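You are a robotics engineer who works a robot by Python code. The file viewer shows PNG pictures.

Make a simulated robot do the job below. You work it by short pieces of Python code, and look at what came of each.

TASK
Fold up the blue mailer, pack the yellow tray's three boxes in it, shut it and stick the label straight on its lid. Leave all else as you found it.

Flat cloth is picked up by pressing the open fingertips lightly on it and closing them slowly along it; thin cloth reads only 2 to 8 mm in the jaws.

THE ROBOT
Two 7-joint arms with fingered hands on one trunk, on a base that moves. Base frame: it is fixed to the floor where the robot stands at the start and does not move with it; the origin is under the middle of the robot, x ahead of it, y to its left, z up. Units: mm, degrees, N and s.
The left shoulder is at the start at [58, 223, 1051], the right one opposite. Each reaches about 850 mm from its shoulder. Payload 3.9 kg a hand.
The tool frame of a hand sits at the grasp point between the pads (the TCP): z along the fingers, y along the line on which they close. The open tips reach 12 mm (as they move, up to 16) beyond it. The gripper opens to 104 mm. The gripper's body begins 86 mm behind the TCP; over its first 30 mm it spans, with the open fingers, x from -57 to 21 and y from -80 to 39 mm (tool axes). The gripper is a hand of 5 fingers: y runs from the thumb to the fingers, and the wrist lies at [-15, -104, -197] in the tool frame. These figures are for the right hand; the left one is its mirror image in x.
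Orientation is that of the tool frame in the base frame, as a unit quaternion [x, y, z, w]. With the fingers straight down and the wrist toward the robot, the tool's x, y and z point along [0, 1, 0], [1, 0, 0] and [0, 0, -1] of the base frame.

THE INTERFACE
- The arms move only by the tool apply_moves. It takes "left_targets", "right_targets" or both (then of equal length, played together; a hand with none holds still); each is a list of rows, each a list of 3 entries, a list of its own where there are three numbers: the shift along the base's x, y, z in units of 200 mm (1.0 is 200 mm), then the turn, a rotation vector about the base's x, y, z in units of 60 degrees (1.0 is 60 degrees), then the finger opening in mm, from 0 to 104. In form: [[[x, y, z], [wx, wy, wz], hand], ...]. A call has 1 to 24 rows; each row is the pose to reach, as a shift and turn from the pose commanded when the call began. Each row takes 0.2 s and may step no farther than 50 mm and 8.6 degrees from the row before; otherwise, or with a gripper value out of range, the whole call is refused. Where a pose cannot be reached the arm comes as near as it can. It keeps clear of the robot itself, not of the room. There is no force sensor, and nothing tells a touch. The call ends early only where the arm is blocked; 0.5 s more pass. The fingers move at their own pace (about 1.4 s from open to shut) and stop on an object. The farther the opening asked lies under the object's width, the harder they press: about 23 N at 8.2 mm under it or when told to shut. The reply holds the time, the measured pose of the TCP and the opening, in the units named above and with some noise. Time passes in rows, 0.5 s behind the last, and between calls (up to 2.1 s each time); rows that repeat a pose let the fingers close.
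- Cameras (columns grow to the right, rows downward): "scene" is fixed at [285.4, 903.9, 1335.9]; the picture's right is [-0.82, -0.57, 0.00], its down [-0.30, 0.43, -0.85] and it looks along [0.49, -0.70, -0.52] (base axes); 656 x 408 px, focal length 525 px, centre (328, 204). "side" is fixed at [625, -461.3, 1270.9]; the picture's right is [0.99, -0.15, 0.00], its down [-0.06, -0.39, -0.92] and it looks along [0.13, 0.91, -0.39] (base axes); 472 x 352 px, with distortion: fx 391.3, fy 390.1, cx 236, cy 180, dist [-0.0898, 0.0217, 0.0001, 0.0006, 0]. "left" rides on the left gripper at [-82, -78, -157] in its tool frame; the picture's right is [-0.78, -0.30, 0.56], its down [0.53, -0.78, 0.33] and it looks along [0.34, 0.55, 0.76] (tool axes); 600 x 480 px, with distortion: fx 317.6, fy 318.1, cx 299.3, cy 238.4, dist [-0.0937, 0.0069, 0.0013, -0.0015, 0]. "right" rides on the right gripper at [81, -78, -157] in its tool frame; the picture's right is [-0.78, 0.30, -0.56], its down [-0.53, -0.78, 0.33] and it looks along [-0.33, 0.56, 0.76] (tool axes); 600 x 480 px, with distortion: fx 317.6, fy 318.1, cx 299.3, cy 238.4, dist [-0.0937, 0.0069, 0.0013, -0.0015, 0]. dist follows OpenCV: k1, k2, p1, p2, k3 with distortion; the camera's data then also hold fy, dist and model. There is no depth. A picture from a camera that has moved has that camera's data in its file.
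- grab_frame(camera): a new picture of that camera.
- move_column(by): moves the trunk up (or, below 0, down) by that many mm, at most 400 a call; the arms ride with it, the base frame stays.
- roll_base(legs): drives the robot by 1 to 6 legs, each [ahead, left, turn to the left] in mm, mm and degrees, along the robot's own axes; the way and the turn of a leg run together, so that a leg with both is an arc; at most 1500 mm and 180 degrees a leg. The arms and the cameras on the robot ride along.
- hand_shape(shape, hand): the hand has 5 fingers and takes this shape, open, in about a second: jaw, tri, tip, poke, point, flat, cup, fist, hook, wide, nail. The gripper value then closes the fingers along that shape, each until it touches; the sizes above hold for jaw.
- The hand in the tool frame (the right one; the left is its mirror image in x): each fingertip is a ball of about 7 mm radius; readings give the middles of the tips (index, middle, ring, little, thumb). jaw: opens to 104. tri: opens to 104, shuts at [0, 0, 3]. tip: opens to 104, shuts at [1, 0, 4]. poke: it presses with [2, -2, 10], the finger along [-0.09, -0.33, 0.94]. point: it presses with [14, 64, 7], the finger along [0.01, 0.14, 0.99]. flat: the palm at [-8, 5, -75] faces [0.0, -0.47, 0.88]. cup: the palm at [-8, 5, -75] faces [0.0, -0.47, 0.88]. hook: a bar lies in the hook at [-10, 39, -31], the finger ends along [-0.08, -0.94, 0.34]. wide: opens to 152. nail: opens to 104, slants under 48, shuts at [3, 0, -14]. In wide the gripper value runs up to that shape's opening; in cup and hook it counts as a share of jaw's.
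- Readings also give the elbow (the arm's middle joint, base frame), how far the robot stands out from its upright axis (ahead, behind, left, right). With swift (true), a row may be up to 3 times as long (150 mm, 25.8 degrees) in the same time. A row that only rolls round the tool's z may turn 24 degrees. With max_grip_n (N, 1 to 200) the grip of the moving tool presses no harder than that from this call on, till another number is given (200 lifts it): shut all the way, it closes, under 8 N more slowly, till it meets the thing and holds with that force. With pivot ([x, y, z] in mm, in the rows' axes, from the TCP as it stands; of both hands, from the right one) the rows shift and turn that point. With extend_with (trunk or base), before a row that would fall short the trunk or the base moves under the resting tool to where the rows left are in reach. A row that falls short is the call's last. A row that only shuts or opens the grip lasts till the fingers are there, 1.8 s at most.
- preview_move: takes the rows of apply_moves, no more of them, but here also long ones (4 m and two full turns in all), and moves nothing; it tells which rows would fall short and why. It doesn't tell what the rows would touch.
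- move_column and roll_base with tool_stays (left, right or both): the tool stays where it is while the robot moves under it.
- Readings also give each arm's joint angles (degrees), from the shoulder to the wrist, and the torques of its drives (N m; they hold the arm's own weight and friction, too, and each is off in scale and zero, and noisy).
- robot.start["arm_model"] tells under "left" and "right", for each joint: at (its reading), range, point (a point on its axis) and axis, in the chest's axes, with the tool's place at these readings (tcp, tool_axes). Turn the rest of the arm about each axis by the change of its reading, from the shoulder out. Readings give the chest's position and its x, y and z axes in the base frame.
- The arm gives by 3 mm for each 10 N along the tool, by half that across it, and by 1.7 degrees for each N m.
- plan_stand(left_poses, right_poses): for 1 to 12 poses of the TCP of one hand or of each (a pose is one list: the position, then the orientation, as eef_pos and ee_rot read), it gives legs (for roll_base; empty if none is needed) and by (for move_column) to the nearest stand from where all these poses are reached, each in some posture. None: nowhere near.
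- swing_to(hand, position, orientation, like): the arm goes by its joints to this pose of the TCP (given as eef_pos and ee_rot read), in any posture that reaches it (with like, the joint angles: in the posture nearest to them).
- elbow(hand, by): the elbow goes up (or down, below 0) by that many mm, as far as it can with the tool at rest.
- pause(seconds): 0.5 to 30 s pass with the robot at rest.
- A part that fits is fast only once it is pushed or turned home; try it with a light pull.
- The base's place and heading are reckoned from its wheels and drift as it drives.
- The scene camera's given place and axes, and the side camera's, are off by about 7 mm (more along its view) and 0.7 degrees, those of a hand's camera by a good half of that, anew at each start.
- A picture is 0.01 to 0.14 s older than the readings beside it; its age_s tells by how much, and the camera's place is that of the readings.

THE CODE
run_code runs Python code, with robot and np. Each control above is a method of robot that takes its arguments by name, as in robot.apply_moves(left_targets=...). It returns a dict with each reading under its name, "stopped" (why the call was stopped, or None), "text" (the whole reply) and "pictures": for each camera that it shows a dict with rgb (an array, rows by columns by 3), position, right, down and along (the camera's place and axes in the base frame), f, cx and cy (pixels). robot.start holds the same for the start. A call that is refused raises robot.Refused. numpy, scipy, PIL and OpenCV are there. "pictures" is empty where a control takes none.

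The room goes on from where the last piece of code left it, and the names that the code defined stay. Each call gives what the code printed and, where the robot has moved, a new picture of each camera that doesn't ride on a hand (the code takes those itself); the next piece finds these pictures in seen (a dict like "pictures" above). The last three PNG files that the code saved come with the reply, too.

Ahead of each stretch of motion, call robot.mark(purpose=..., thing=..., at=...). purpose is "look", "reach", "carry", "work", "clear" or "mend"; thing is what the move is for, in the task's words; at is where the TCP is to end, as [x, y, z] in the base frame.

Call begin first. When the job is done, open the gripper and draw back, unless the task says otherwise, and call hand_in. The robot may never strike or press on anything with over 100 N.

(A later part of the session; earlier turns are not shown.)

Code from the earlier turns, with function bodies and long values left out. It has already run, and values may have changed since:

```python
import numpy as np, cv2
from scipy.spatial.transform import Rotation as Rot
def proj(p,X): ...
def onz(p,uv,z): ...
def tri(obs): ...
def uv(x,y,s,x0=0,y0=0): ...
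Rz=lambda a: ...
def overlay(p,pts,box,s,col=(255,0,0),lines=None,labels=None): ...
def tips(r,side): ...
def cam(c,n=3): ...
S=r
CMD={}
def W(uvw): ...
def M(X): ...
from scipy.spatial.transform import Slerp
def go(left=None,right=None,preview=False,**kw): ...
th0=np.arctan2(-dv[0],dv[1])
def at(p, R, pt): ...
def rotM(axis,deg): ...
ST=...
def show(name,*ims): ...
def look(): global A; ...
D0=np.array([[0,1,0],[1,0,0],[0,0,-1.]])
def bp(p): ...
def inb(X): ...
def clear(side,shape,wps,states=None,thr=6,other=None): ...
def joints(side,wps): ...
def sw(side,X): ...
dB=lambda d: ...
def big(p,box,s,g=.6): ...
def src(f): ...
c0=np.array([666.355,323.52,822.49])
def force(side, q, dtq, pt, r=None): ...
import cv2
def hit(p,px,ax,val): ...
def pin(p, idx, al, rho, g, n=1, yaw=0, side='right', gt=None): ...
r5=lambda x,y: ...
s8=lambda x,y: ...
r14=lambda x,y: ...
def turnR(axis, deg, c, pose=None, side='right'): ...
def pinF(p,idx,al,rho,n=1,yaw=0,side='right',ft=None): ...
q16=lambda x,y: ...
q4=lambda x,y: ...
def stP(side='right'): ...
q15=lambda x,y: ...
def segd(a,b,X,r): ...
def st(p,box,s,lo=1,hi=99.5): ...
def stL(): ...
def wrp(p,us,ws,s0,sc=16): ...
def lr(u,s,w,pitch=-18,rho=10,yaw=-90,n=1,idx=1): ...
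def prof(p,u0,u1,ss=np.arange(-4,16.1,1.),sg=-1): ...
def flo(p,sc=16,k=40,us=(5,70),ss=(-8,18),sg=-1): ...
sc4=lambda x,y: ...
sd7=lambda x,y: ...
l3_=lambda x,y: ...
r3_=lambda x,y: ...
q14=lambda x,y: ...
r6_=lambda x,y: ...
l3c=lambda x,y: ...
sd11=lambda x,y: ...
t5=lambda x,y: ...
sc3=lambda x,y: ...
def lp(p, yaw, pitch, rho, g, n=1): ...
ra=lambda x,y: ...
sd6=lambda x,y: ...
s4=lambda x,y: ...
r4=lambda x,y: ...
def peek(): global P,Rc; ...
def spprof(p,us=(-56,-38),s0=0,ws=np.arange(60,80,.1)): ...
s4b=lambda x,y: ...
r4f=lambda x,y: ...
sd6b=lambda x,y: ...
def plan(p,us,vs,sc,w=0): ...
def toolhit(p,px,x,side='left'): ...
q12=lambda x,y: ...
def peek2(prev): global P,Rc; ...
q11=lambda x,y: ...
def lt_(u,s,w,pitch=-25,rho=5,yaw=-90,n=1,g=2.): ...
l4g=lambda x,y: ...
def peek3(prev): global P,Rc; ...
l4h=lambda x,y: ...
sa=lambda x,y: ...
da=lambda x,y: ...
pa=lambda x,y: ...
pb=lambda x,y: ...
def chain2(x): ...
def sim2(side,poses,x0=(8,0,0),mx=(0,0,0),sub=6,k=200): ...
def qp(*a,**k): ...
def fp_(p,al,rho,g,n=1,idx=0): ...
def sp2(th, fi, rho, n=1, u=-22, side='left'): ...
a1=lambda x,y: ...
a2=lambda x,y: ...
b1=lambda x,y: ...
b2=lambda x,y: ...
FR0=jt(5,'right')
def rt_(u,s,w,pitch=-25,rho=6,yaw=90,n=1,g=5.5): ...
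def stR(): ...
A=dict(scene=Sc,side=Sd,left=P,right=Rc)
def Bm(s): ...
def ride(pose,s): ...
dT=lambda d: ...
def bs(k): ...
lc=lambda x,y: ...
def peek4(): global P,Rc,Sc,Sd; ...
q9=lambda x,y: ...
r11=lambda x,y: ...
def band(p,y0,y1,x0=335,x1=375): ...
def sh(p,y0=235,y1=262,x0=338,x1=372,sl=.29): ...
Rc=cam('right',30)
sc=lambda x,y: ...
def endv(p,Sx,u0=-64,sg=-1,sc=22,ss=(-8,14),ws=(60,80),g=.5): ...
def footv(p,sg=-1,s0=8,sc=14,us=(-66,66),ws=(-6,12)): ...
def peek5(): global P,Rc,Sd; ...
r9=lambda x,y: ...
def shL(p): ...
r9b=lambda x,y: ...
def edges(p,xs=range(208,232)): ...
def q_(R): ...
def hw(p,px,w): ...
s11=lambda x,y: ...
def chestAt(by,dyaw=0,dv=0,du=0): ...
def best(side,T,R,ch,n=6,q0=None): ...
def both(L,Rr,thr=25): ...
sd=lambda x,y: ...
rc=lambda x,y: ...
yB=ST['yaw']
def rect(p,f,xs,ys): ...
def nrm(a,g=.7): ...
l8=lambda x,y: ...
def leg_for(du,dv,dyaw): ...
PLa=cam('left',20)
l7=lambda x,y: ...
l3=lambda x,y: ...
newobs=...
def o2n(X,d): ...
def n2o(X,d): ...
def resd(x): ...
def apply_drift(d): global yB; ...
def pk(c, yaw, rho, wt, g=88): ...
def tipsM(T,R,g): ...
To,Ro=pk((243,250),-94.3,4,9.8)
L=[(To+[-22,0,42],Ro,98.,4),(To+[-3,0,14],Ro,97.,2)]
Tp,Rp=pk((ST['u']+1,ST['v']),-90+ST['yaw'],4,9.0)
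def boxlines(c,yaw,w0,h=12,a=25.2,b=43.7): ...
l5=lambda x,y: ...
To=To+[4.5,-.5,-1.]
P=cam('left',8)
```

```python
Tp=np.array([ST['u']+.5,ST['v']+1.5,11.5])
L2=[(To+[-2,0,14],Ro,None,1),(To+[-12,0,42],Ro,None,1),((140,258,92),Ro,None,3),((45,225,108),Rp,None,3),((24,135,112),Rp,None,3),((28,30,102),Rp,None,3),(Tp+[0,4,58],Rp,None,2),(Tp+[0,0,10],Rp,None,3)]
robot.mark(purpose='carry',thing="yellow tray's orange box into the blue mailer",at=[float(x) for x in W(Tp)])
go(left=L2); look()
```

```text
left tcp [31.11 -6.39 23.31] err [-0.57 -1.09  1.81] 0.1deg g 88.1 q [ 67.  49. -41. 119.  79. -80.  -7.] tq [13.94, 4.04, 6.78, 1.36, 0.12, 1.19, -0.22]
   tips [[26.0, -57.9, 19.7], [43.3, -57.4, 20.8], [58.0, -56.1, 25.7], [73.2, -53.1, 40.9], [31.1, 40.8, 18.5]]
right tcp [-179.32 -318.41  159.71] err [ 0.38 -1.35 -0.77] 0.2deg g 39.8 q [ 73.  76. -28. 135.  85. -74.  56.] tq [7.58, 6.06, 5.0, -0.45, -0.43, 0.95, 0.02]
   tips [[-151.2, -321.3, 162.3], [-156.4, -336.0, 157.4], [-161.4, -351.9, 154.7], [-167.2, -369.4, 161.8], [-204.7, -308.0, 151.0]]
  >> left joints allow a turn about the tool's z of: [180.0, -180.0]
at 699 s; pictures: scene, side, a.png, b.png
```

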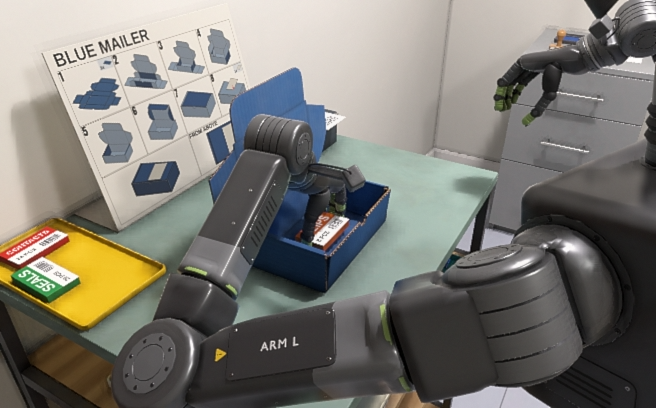

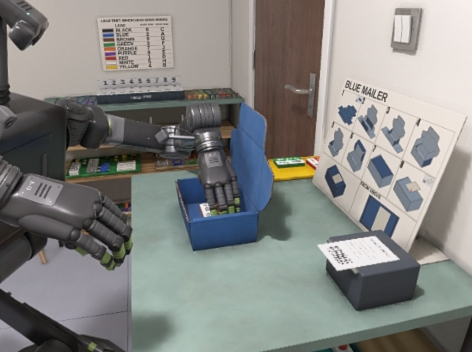

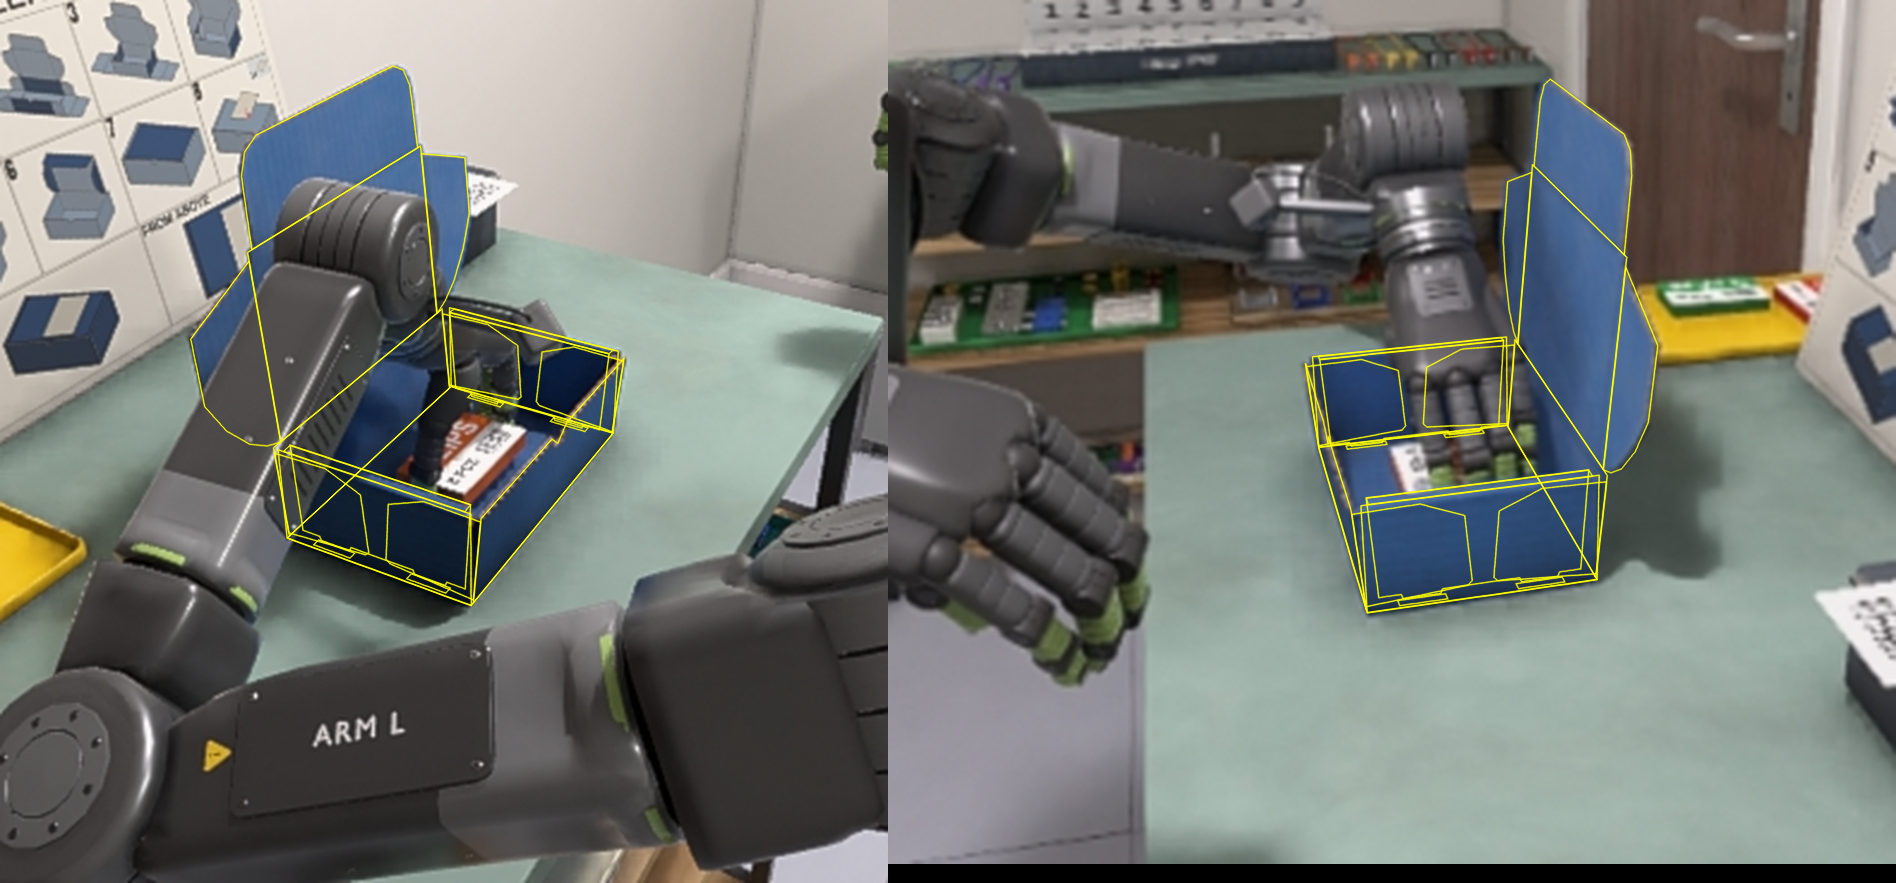

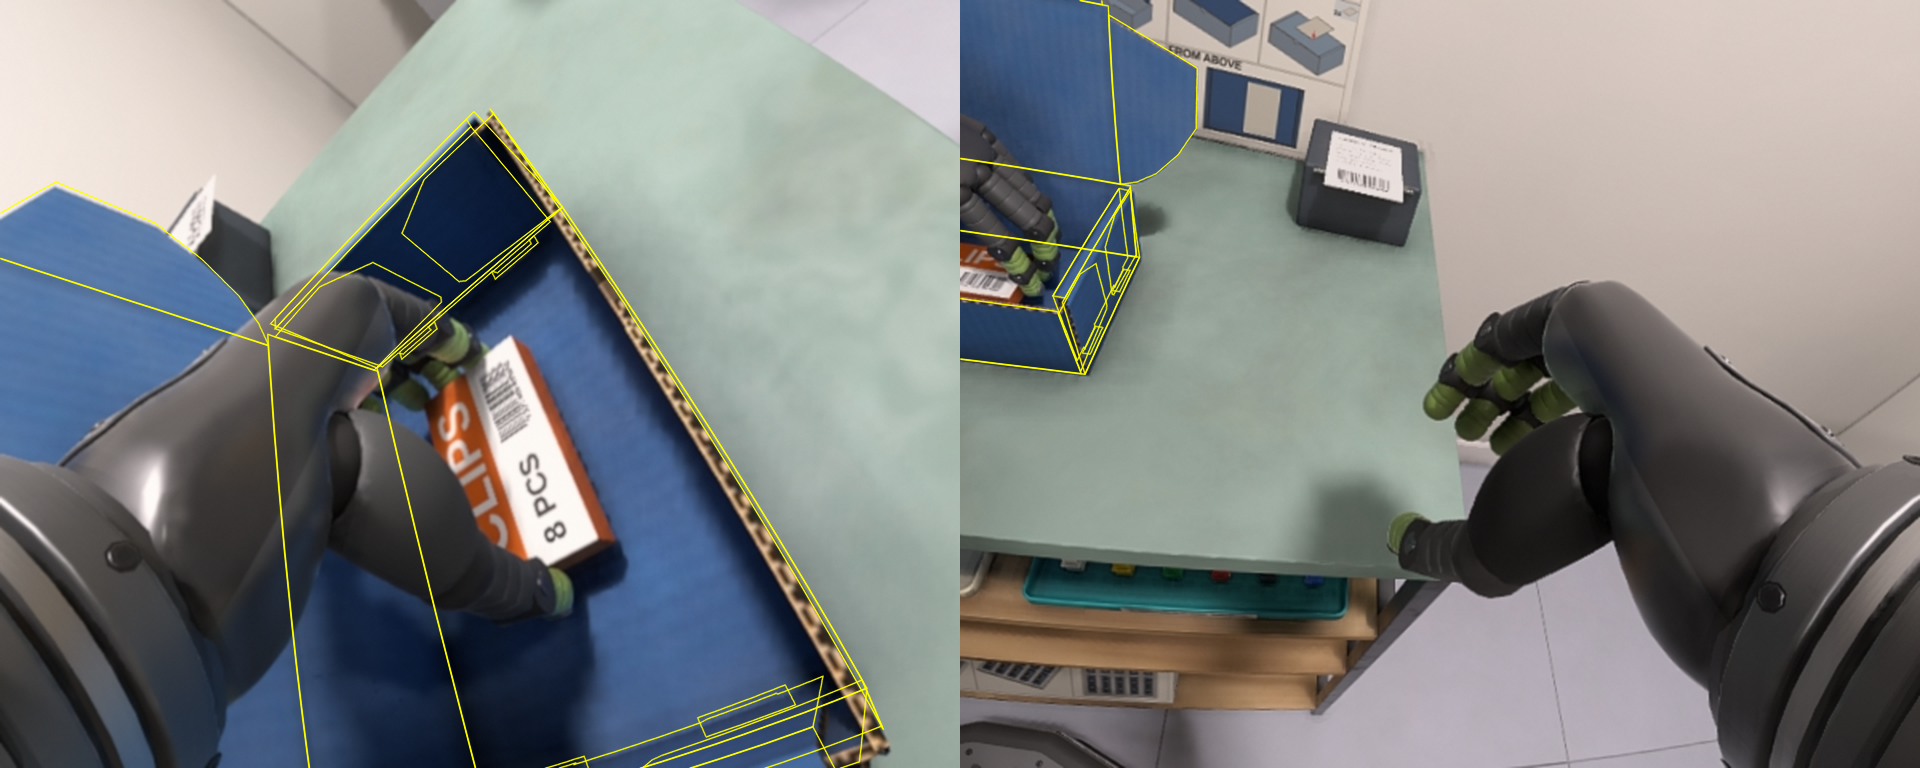

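```python
PLb=cam('left',60); PRb=cam('right',30); Scb=cam('scene',20)
show('a.png',big(PLb,(270,120,360,230),9,g=.3),big(PLb,(400,400,560,480),7,g=.35))
show('b.png',big(PRb,(130,0,310,160),8,g=.8))
```

```text
at 699 s; pictures: a.png, b.png
```

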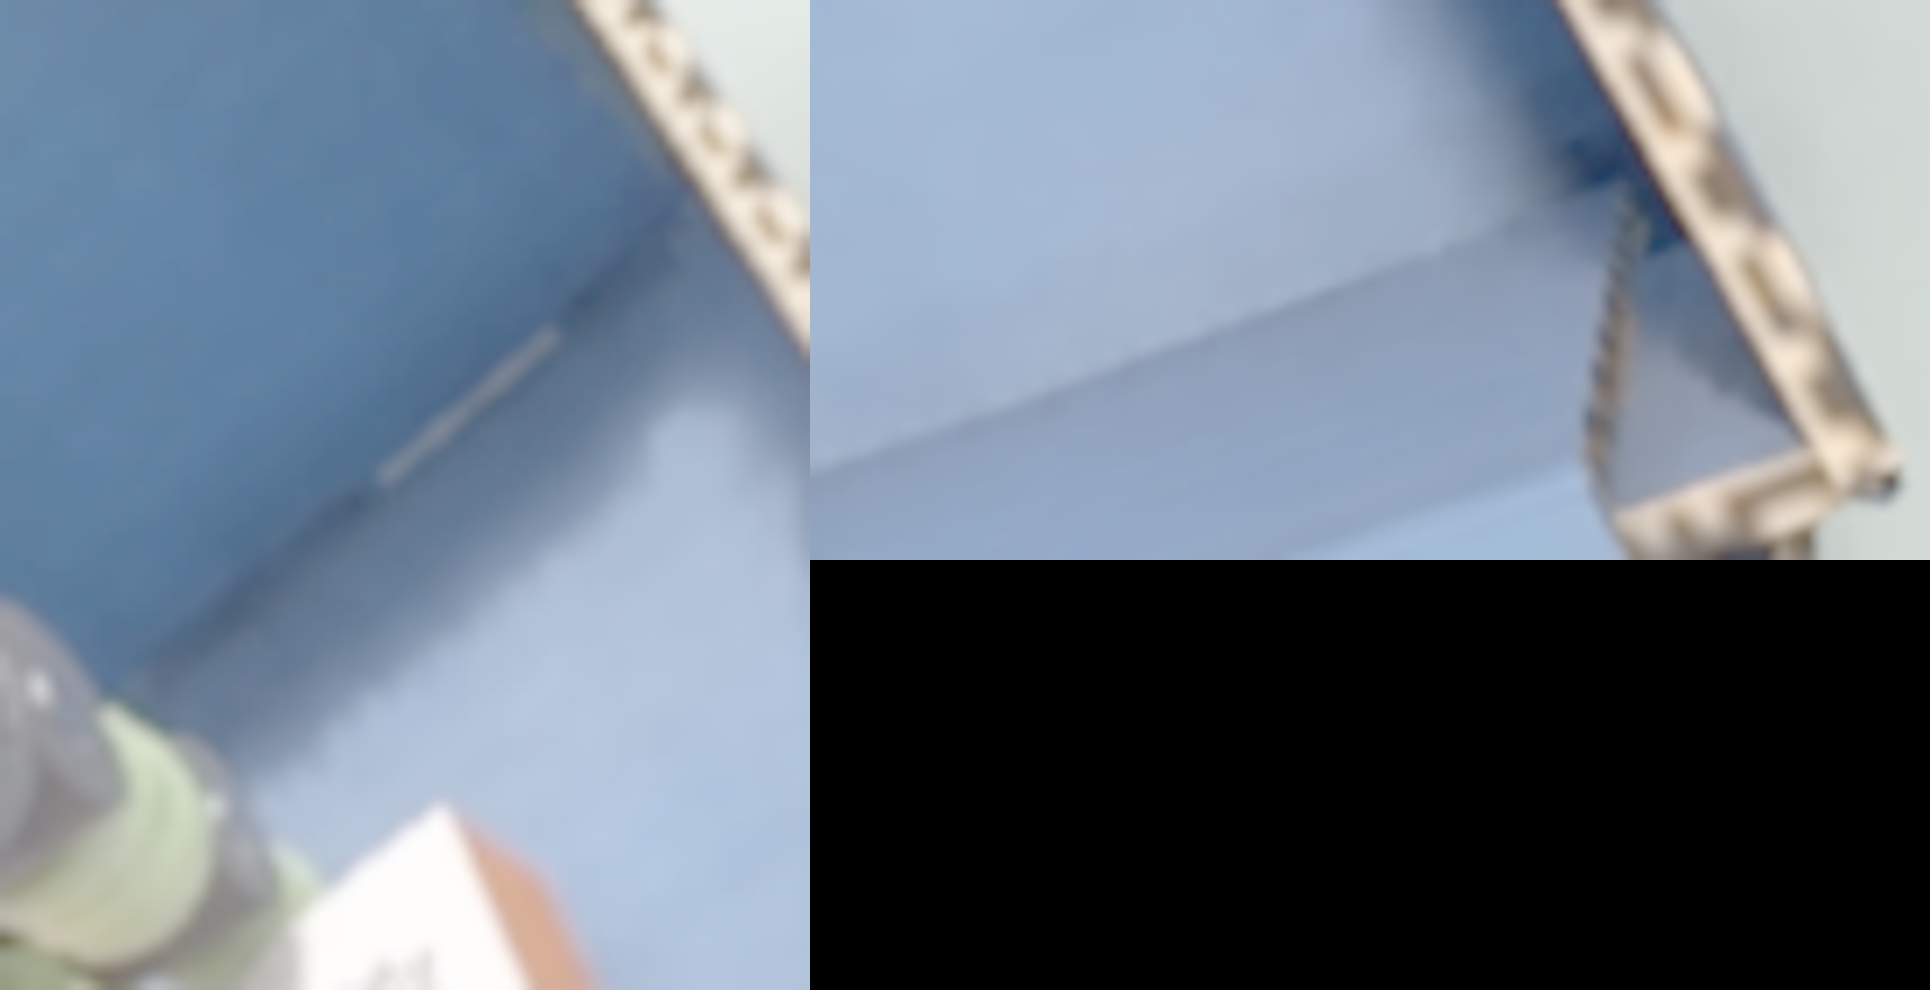

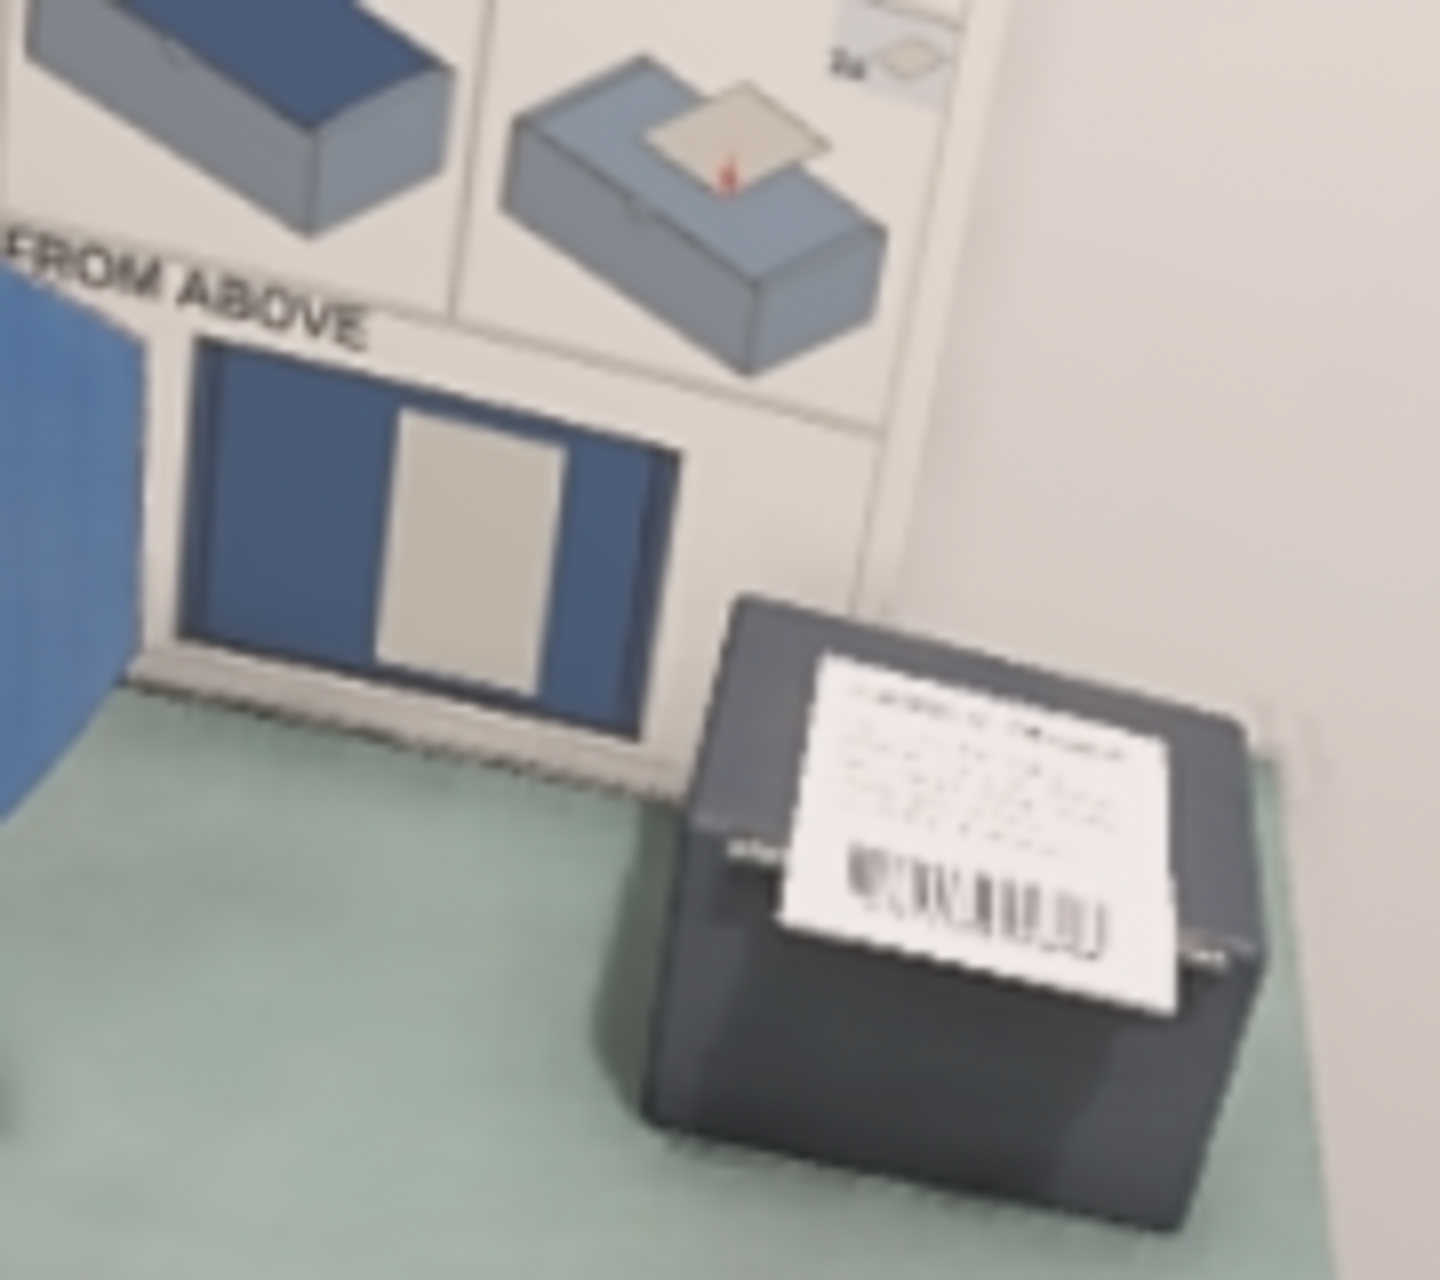

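```python
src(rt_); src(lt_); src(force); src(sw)
obs=[(A['scene'],a1(466,157),'dustR',(236,-155.3))]
show('a.png',big(PLb,(280,55,330,105),18,g=.45),big(PRb,(45,100,125,245),7,g=.5))
```

```text
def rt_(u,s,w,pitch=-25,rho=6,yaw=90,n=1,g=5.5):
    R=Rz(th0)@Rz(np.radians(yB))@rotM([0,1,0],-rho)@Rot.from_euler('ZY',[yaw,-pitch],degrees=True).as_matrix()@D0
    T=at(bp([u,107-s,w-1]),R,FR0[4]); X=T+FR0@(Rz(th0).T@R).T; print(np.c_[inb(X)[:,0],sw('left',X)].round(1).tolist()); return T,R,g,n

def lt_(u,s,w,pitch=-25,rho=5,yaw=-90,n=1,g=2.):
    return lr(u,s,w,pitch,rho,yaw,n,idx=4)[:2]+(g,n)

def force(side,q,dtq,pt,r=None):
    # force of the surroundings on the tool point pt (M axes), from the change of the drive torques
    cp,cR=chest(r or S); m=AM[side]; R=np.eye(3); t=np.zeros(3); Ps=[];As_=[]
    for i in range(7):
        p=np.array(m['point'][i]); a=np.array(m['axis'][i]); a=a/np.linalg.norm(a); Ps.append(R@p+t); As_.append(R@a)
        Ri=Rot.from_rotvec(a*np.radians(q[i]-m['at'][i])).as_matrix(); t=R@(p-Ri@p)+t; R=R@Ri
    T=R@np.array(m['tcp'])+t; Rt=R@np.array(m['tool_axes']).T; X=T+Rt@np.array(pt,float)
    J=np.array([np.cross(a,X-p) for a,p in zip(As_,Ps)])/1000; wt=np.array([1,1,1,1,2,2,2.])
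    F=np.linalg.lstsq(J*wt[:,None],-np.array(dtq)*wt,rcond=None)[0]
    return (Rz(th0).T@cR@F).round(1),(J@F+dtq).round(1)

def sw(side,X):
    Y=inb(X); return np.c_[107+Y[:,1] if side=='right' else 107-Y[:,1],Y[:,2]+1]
at 699 s; pictures: a.png
```

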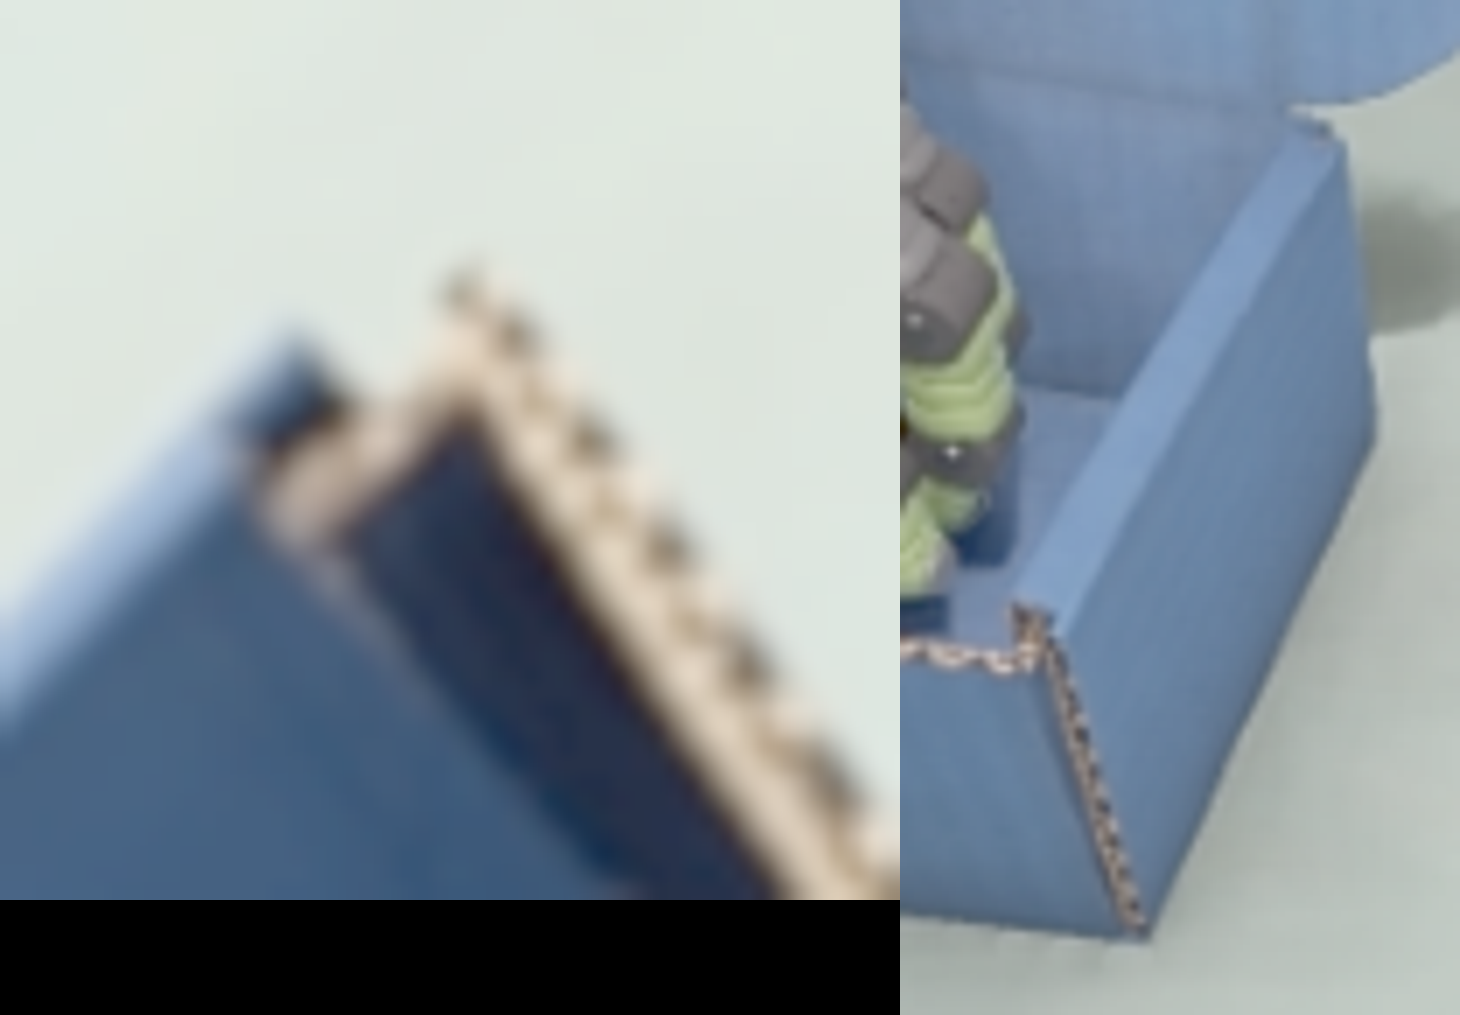

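```python
def rr_(u,s,w,pitch=-25,rho=6,yaw=90,n=1,g=5.5):
    R=Rz(th0)@Rz(np.radians(yB))@rotM([0,1,0],-rho)@Rot.from_euler('ZY',[yaw,-pitch],degrees=True).as_matrix()@D0
    T=at(bp([u,-107+s,w-1]),R,FR0[4]); X=T+FR0@(Rz(th0).T@R).T; print(np.c_[inb(X)[:,0],sw('right',X)].round(1).tolist()); return T,R,g,n
ST.update(spR=76,inR=104)
for pitch in (-25,-18):
    e=rr_(3,4,90,pitch=pitch)
    TLn=M(CMD['left'][0]); L=[(TLn+dB([-6,27,4]),None,None,4)]
    Rm=Slerp([0,1],Rot.from_matrix([CMD['right'][1],e[1]]))
    Rr=[(e[0]+dB([-60,-110,70]),Rm(.7).as_matrix(),10.,10),(e[0]+dB([-6,-20,34]),e[1],5.5,5),e[:3]+(2,),(e[0]+[0,0,-14],None,None,1)]
    both(L,Rr)
clear('left','jaw',[L[0][:2]+(88.,2)],None,thr=12); clear('right','jaw',Rr,None,thr=12); joints('right',Rr); go(left=L,right=Rr,preview=True)
```

```text
[[-2.0, 21.7, 80.1], [14.9, 21.7, 81.8], [30.5, 24.3, 86.7], [44.4, 31.1, 98.6], [3.0, 4.0, 90.0]]
[(302, 'i1', 'i2'), (288, 'i1', 'i2'), (274, 'm1', 'i2'), (261, 'm1', 'i2'), (244, 'm1', 'i2'), (228, 'm1', 'i2'), (211, 'm1', 'i1'), (193, 'm1', 'm1'), (176, 'm1', 'm1'), (160, 'm1', 'm1'), (136, 'm1', 'm1'), (112, 'm1', 'm1'), (90, 'm1', 'm1'), (68, 'm1', 'm1'), (47, 'm1', 'm1'), (29, 'm1', 'm1'), (11, 'r1', 'm1'), (2, 'r1', 'm1')]
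[[-2.2, 22.7, 82.3], [14.7, 22.7, 84.0], [30.3, 24.9, 89.2], [44.0, 30.4, 101.9], [3.0, 4.0, 90.0]]
[(303, 'i1', 'i2'), (288, 'i1', 'i2'), (275, 'm1', 'i2'), (261, 'm1', 'i2'), (245, 'm1', 'i2'), (229, 'm1', 'i2'), (213, 'm1', 'i2'), (197, 'm1', 'm1'), (180, 'm1', 'm1'), (164, 'm1', 'm1'), (141, 'm1', 'm1'), (118, 'm1', 'm1'), (95, 'm1', 'm1'), (73, 'm1', 'm1'), (52, 'm1', 'm1'), (34, 'm1', 'm1'), (16, 'r1', 'm1'), (7, 'r1', 'm1')]
0 wp 0 {'base': (11.8, 't2')}
1 wp 0 {'spL': (8.2, 't1'), 'inL': (7.3, 't1')}
0 wp 0 {}
1 wp 0 {}
2 wp 0 {}
3 wp 0 {}
4 wp 0 {}
5 wp 0 {}
6 wp 0 {}
7 wp 0 {}
8 wp 0 {}
9 wp 0 {}
10 wp 1 {}
11 wp 1 {}
12 wp 1 {}
13 wp 1 {}
14 wp 1 {}
15 wp 2 {}
16 wp 2 {'spR': (9.4, 't2'), 'inR': (9.8, 'i2'), 'outR': (12.0, 't2')}
17 wp 3 {'outR': (-1.2, 't2'), 'spR': (-4.3, 't2'), 'inR': (-1.9, 't2')}
0 [89, 74, -46, 132, 87, -70, 49] 0.0 [-547. -485.  185.]
1 [97, 70, -54, 129, 89, -69, 41] 0.0 [-524. -487.  194.]
2 [100, 66, -59, 125, 91, -69, 34] 0.0 [-498. -488.  199.]
3 [102, 61, -61, 121, 93, -70, 26] 0.0 [-470. -487.  203.]
4 [103, 56, -63, 116, 96, -71, 18] 0.0 [-442. -483.  207.]
5 [104, 51, -64, 112, 98, -73, 10] 0.0 [-414. -477.  212.]
6 [106, 46, -66, 107, 100, -75, 1] 0.0 [-387. -468.  218.]
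7 [107, 41, -67, 101, 102, -77, -7] 0.0 [-360. -456.  225.]
8 [109, 36, -69, 96, 104, -79, -15] 0.0 [-335. -442.  233.]
9 [110, 31, -71, 90, 105, -82, -23] 0.0 [-311. -425.  242.]
10 [111, 26, -72, 86, 106, -83, -29] 0.0 [-291. -408.  246.]
11 [111, 21, -74, 83, 107, -84, -34] 0.0 [-271. -390.  251.]
12 [112, 17, -76, 79, 107, -85, -40] 0.0 [-253. -369.  255.]
13 [113, 12, -78, 74, 108, -87, -46] 0.0 [-236. -345.  259.]
14 [113, 6, -80, 69, 108, -89, -53] 0.0 [-221. -320.  263.]
15 [112, 5, -80, 69, 106, -87, -52] 0.0 [-216. -315.  253.]
16 [110, 4, -80, 70, 105, -86, -51] 0.0 [-212. -311.  243.]
17 [108, 5, -81, 71, 104, -85, -51] 0.0 [-211. -313.  234.]
18 rows: every row is in reach
left fingertips at the last pose, as now bent (base frame): [[689.0, 296.0, 843.0], [706.0, 298.0, 846.0], [721.0, 300.0, 851.0], [736.0, 304.0, 867.0], [685.0, 395.0, 844.0]]
right fingertips at the last pose, as now bent (base frame): [[703.0, 252.0, 884.0], [720.0, 254.0, 886.0], [736.0, 256.0, 891.0], [748.0, 263.0, 903.0], [712.0, 201.0, 902.0]]
at 699 s; pictures: scene, side
```

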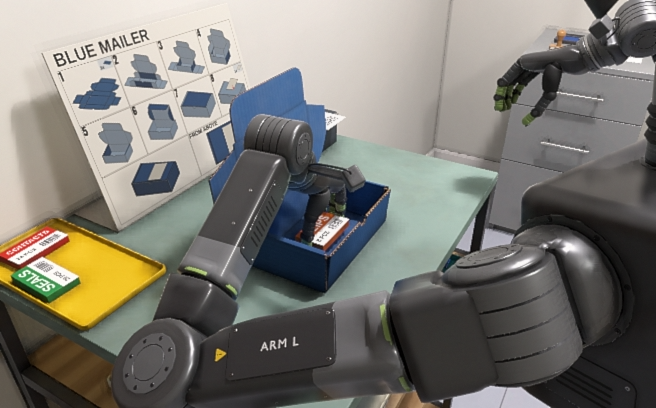

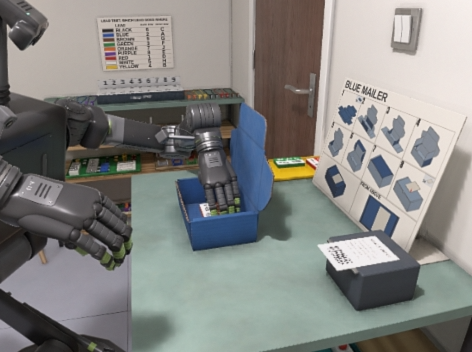

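```python
e=rr_(3,4,88)
L=[(TLn+dB([-4,10,45]),None,None,3),(TLn+dB([-8,26,72]),None,None,2),(TLn+dB([-10,52,74]),None,None,2)]
Rm=Slerp([0,1],Rot.from_matrix([CMD['right'][1],e[1]]))
Rr=[(e[0]+dB([-60,-110,70]),Rm(.7).as_matrix(),10.,10),(e[0]+dB([-6,-20,34]),e[1],5.5,5),e[:3]+(2,)]
both(L,Rr+[(e[0]+[0,0,-38],None,None,2)]); clear('left','jaw',[w[:2]+(88.,)+w[3:] for w in L],None,thr=10)
robot.mark(purpose='mend',thing='blue mailer right side wall (its tabs are not fully down)',at=[float(x) for x in W(e[0])])
go(left=L); go(right=Rr,max_grip_n=200); tq_f=np.array(S['right_joint torques'])
def stR2():
    X=M(tips(S,'right')); print('R',np.c_[inb(X)[:,0],sw('right',X)].round(1).tolist(),np.round(S['right_fingertips'],1)[[0,4]].tolist())
    print('FR',force('right',S['right_joint angles'],np.array(S['right_joint torques'])-tq_f,[0,-8,3])[0])
def peek6():
    global P,Rc
    P=cam('left',30); Rc=cam('right',12)
    a=rect(P,lambda x,y:np.c_[x,np.full_like(x,-99.5),y],np.arange(-70,70,1/7),np.arange(100,-12,-1/7))
    show('a.png',big(Rc,(220,240,330,350),9,g=.45),nrm(a,.4))
stR2(); peek6(); P_0=P
```

```text
[[-2.0, 21.7, 78.1], [14.9, 21.7, 79.8], [30.5, 24.3, 84.7], [44.4, 31.1, 96.6], [3.0, 4.0, 88.0]]
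[(295, 'i1', 'i2'), (274, 'i1', 'i2'), (254, 'i1', 'i2'), (239, 'm1', 'i2'), (219, 'm1', 'i1'), (210, 'm1', 'i1'), (202, 'm1', 'i1'), (184, 'm1', 'i1'), (165, 'm1', 'm1'), (148, 'm1', 'm1'), (123, 'm1', 'm1'), (99, 'm1', 'm1'), (77, 'm1', 'm1'), (56, 'm1', 'm1'), (35, 'm1', 'm1'), (24, 'm1', 'm1'), (12, 'm1', 'm1'), (10, 'm1', 'palm'), (16, 'm1', 'palm')]
0 wp 0 {}
1 wp 0 {}
2 wp 0 {}
3 wp 1 {}
4 wp 1 {}
5 wp 2 {}
6 wp 2 {}
left tcp [19.76 46.27 95.01] err [-1.19 -0.28 -0.49] 0.3deg g 88.1 q [ 73.  56. -33. 122.  92. -87.  -6.] tq [13.16, 2.83, 5.86, -0.21, 0.15, 0.95, -0.18]
   tips [[14.6, -5.3, 91.5], [31.8, -4.8, 92.6], [48.2, -3.4, 97.8], [61.7, -0.5, 112.8], [19.9, 93.4, 90.1]]
right tcp [-179.38 -318.    159.91] err [ 0.32 -0.94 -0.57] 0.2deg g 39.8 q [ 73.  76. -28. 135.  85. -74.  56.] tq [8.17, 5.7, 4.27, -1.41, -0.55, 0.85, 0.12]
   tips [[-151.3, -320.9, 162.5], [-156.5, -335.6, 157.6], [-161.5, -351.5, 154.9], [-167.2, -368.9, 162.0], [-204.7, -307.6, 151.2]]
  >> left joints allow a turn about the tool's z of: [170.0, -180.0]
left tcp [21.63 47.11 95.21] err [ 0.68  0.56 -0.29] 0.2deg g 88.3 q [ 74.  56. -34. 122.  92. -87.  -5.] tq [12.56, 3.44, 6.15, -0.11, 0.14, 1.11, -0.18]
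   tips [[16.5, -4.4, 91.6], [33.7, -3.9, 92.7], [50.1, -2.6, 97.8], [63.6, 0.3, 112.8], [21.7, 94.3, 90.4]]
right tcp [ 39.13 -97.    84.81] err [ 3.46  1.98 -0.44] 0.3deg g 6.5 q [104.  -0. -71.  69.  90. -97. -48.] tq [17.65, 2.17, 6.05, 2.23, 0.23, 0.44, 0.15]
   tips [[33.7, -90.2, 77.2], [49.9, -89.2, 79.3], [67.4, -88.0, 83.3], [79.9, -79.8, 94.7], [38.6, -108.3, 87.0]]
  >> right joints allow a turn about the tool's z of: [140.0, -50.0]
R [[1.3, 23.5, 78.2], [17.6, 24.3, 80.3], [35.1, 25.3, 84.3], [47.7, 33.3, 95.7], [6.0, 5.4, 88.0]] [[6.1, 9.2, 3.5], [0.5, -11.2, 2.8]]
FR [0. 0. 0.]
at 705 s; pictures: scene, side, a.png
```

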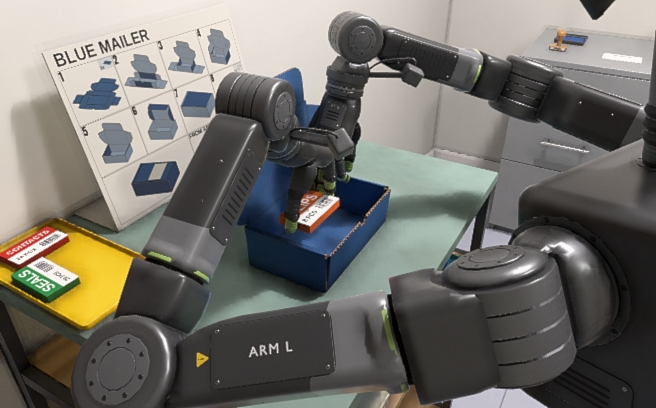

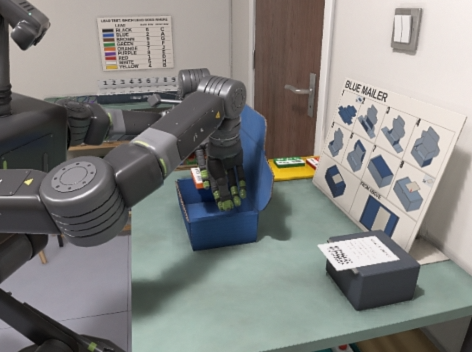

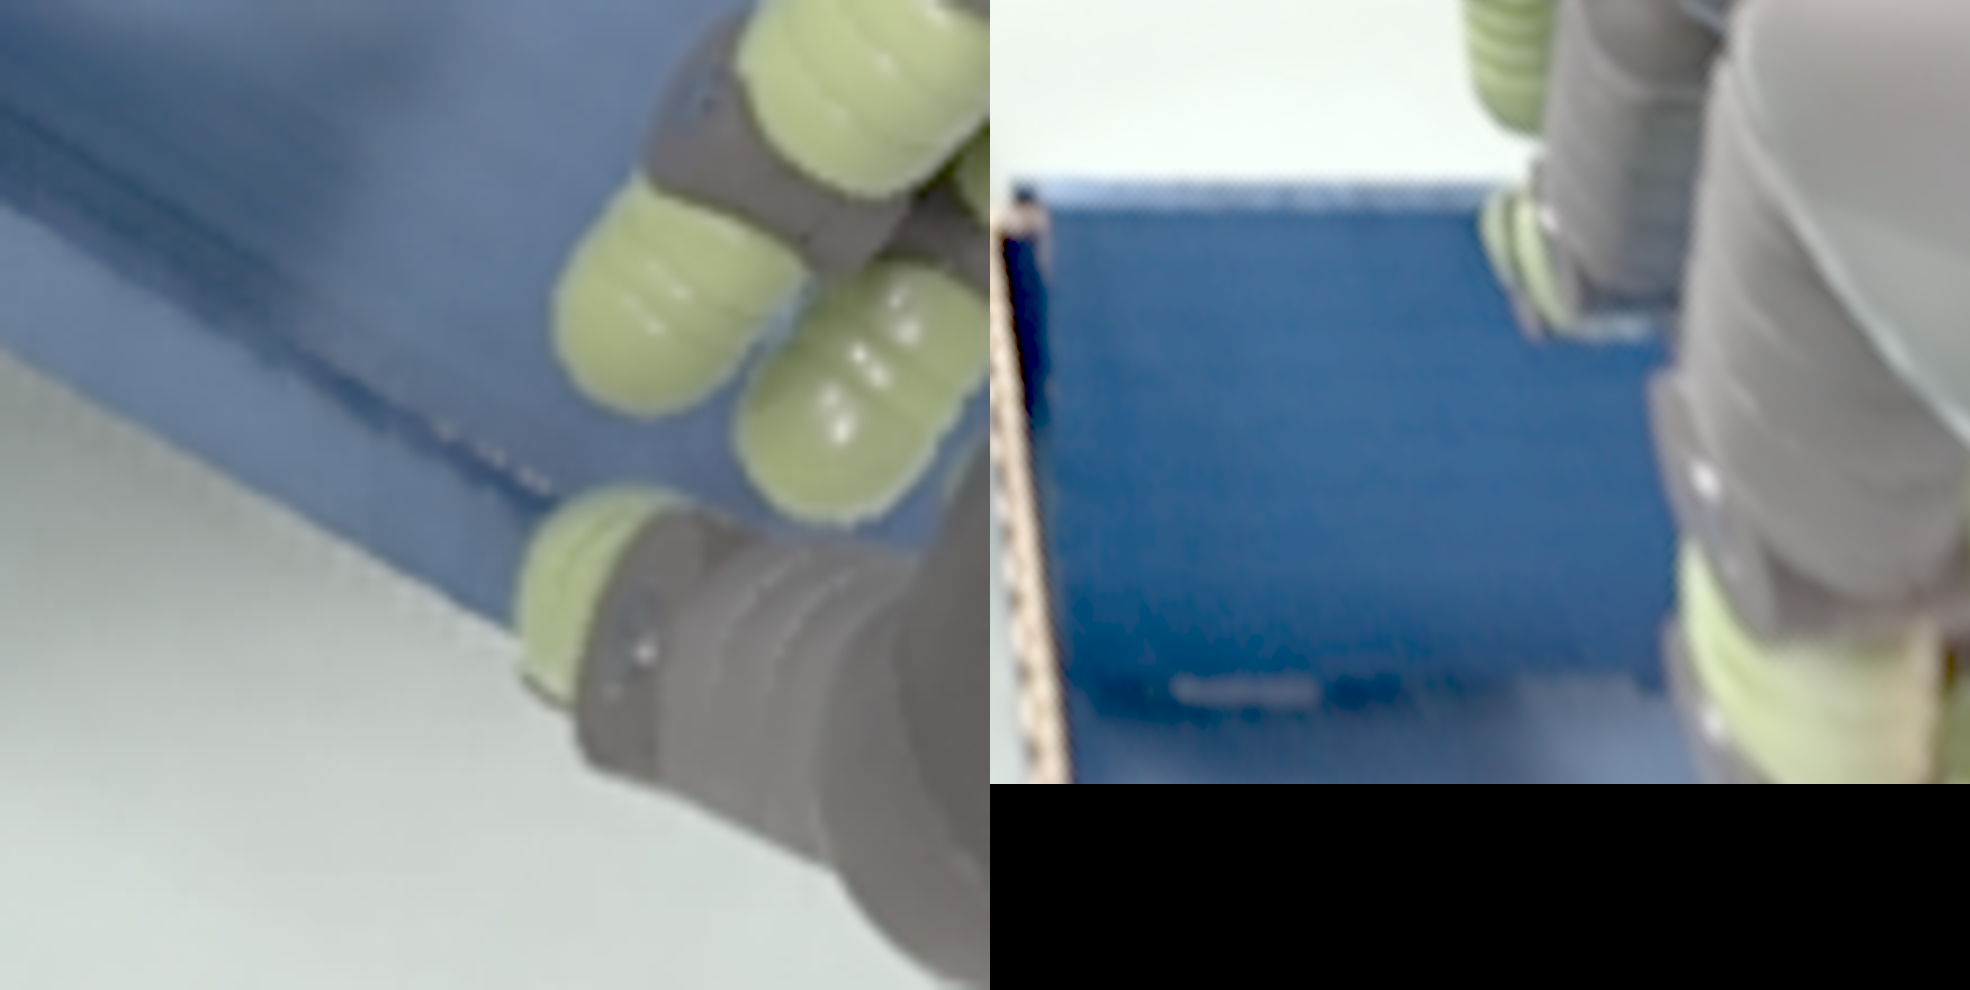

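```python
for nm,px,w_ in (('inner',(0,205),72),('inner',(300,400),72),('inner',(518,545),72),('outer',(0,350),69.5),('outer',(300,520),69.5),('outer',(512,640),69.5),('white',(495,456),0.5),('foot',(0,105),1.5)):
    X=hit(Rc,r9(*px),2,w_); print(nm,round(X[0],1),round(107+X[1],1))
print(inb(M(Rc['position'])),proj(Rc,tips(S,'right')[[0,1,4]]),r9(600,590),r9(650,320),r9(835,425))
```

```text
inner -43.7 6.8
inner -18.4 5.8
inner 2.0 4.8
outer -37.7 -1.4
outer -12.6 -1.4
outer 6.9 -1.4
white 32.4 9.2
foot -28.9 13.2
[[-95.61 -97.1  257.07]] [[294.54 276.07]
 [314.91 287.45]
 [292.07 308.47]] [286.22 305.11] [291.78 275.11] [312.33 286.78]
at 705 s; pictures: none, as the robot has not moved
```

```python
Rc=cam('right',50)
xs=np.arange(-70,20,1/20); ss=np.arange(22,-8,-1/20)
a=rect(Rc,lambda x,y:np.c_[x,-107+y,np.full_like(x,71.)],xs,ss)
im=nrm(np.clip(a,0,np.percentile(a[150:440,:1400],99.5)),.8).copy()
for s in range(-5,21,5): cv2.line(im,(0,int((22-s)*20)),(30,int((22-s)*20)),(255,255,0),1); cv2.putText(im,str(s),(34,int((22-s)*20)+5),0,.6,(255,255,0),1)
show('a.png',im)
for u0 in (-55,-40,-25,-12,-4):
    print(u0,a[::10,int((u0+70)*20)-40:int((u0+70)*20)+40,2].mean(1)[22:52].round().astype(int).tolist())
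print(ss[::10][22:52].round(1).tolist())
```

```text
-55 [35, 34, 33, 35, 38, 41, 44, 47, 62, 87, 102, 108, 111, 112, 112, 111, 110, 108, 105, 103, 101, 99, 99, 99, 87, 77, 74, 69, 68, 69]
-40 [37, 37, 37, 38, 42, 46, 48, 50, 61, 74, 78, 81, 82, 83, 83, 83, 82, 82, 82, 81, 80, 79, 78, 73, 71, 73, 74, 70, 69, 69]
-25 [40, 40, 39, 39, 41, 45, 48, 50, 57, 67, 74, 77, 79, 80, 80, 80, 80, 80, 79, 78, 78, 77, 74, 70, 71, 79, 81, 78, 77, 77]
-12 [61, 61, 61, 60, 52, 46, 46, 47, 51, 58, 66, 70, 73, 74, 74, 75, 75, 76, 75, 74, 74, 73, 69, 64, 74, 93, 99, 97, 95, 95]
-4 [59, 58, 59, 60, 52, 43, 41, 44, 51, 60, 65, 68, 69, 69, 70, 71, 71, 72, 71, 70, 69, 67, 63, 60, 79, 106, 114, 113, 113, 113]
[11.0, 10.5, 10.0, 9.5, 9.0, 8.5, 8.0, 7.5, 7.0, 6.5, 6.0, 5.5, 5.0, 4.5, 4.0, 3.5, 3.0, 2.5, 2.0, 1.5, 1.0, 0.5, -0.0, -0.5, -1.0, -1.5, -2.0, -2.5, -3.0, -3.5]
at 705 s; pictures: a.png
```

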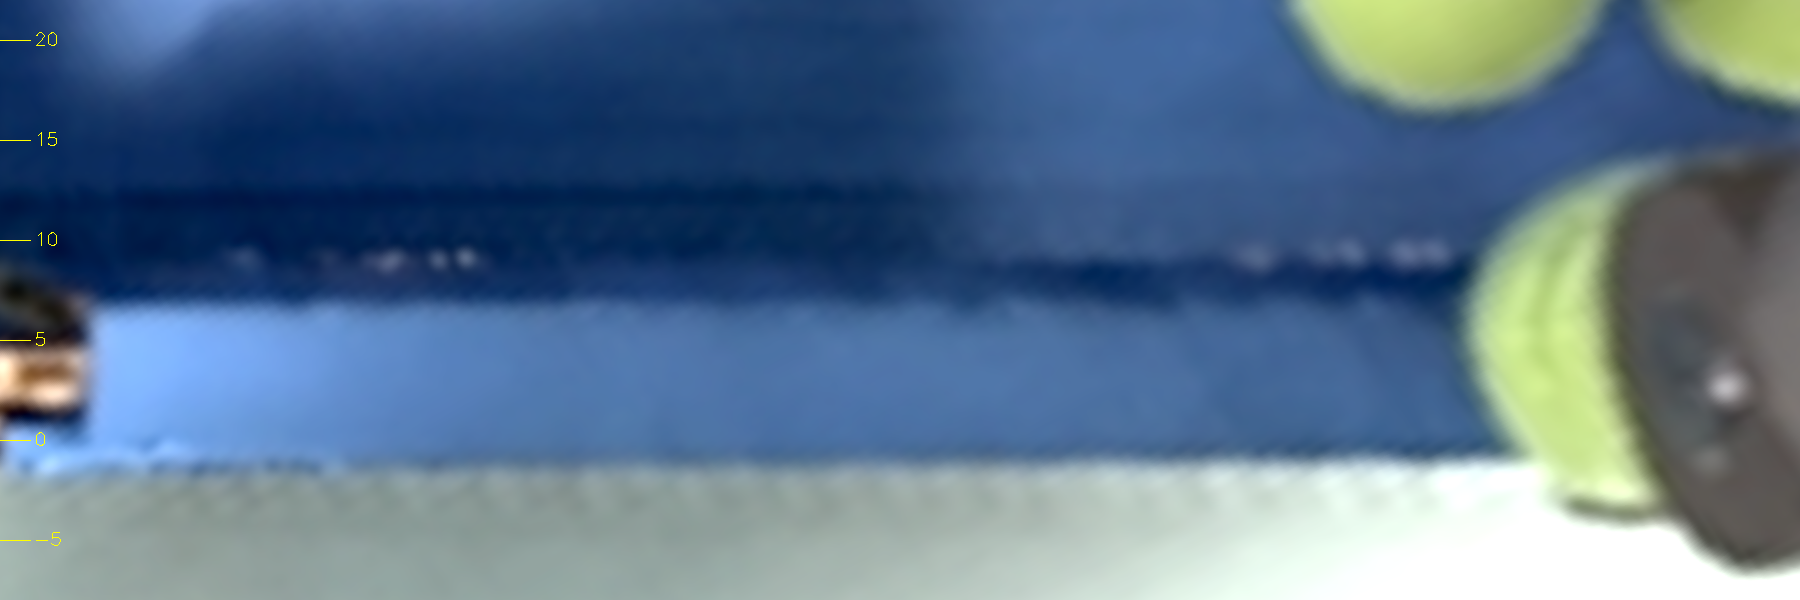

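```python
T=M(CMD['right'][0])
Rr=[(T+dB([0,0,-7]),None,None,1),(T+dB([0,.3,-23]),None,None,5)]
robot.mark(purpose='work',thing='blue mailer right side wall: press its top down',at=[float(x) for x in W(Rr[-1][0])])
go(right=Rr); stR2()
def peek6():
    global P,Rc
    P=cam('left',40); Rc=cam('right',20)
    a=rect(P,lambda x,y:np.c_[x,np.full_like(x,-99.5),y],np.arange(-70,20,1/8),np.arange(90,-12,-1/8))
    ss=np.arange(22,-12,-1/14); b=rect(Rc,lambda x,y:np.c_[x,-107+y,np.full_like(x,71.)],np.arange(-70,20,1/14),ss)
    im=nrm(np.clip(b,0,np.percentile(b[110:300,:900],99.5)),.8).copy()
    for s in range(-5,21,5): cv2.line(im,(0,int((22-s)*14)),(30,int((22-s)*14)),(255,255,0),1); cv2.putText(im,str(s),(34,int((22-s)*14)+5),0,.6,(255,255,0),1)
    show('a.png',im,nrm(a,.4)); white(P)
def white(p):
    a=rect(p,lambda x,y:np.c_[x,np.full_like(x,-99.5),y],np.arange(-60,0,.25),np.arange(10,-8,-.25))[...,0]
    t=a[:,72:128].mean(1); n=np.r_[a[:,20:40].T,a[:,165:200].T].mean(0); print('white',round(float(np.clip(t-n,0,None).sum()*.25),1),'wall',a[:12].mean().round(1))
white(P_0); peek6()
```

```text
left tcp [20.16 47.44 95.71] err [-0.79  0.89  0.21] 0.1deg g 88.3 q [ 74.  56. -34. 122.  92. -87.  -6.] tq [13.01, 3.05, 6.0, -0.63, 0.06, 1.06, -0.26]
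   tips [[15.1, -4.1, 92.1], [32.3, -3.6, 93.2], [48.7, -2.2, 98.3], [62.3, 0.7, 113.3], [20.2, 94.6, 90.9]]
right tcp [ 34.77 -96.33  72.31] err [-0.9   2.36 10.06] 0.7deg g 5.4 q [103.   0. -72.  71.  89. -95. -47.] tq [8.49, 1.47, -0.86, 0.48, -0.1, 0.34, 0.06]
   tips [[29.3, -89.6, 64.6], [46.4, -88.7, 65.2], [63.0, -87.3, 70.9], [75.4, -78.9, 82.3], [36.5, -113.0, 75.6]]
  >> right joints allow a turn about the tool's z of: [130.0, -50.0]
R [[-3.0, 24.2, 65.6], [14.0, 24.9, 66.2], [30.7, 26.0, 71.9], [43.2, 34.2, 83.3], [3.8, 0.8, 76.6]] [[6.1, 9.2, 3.5], [-1.8, -16.4, 4.4]]
FR [-2.   0.2 21.8]
white 32.5 wall 6.0
white 46.7 wall 33.7
at 706 s; pictures: scene, side, a.png
```

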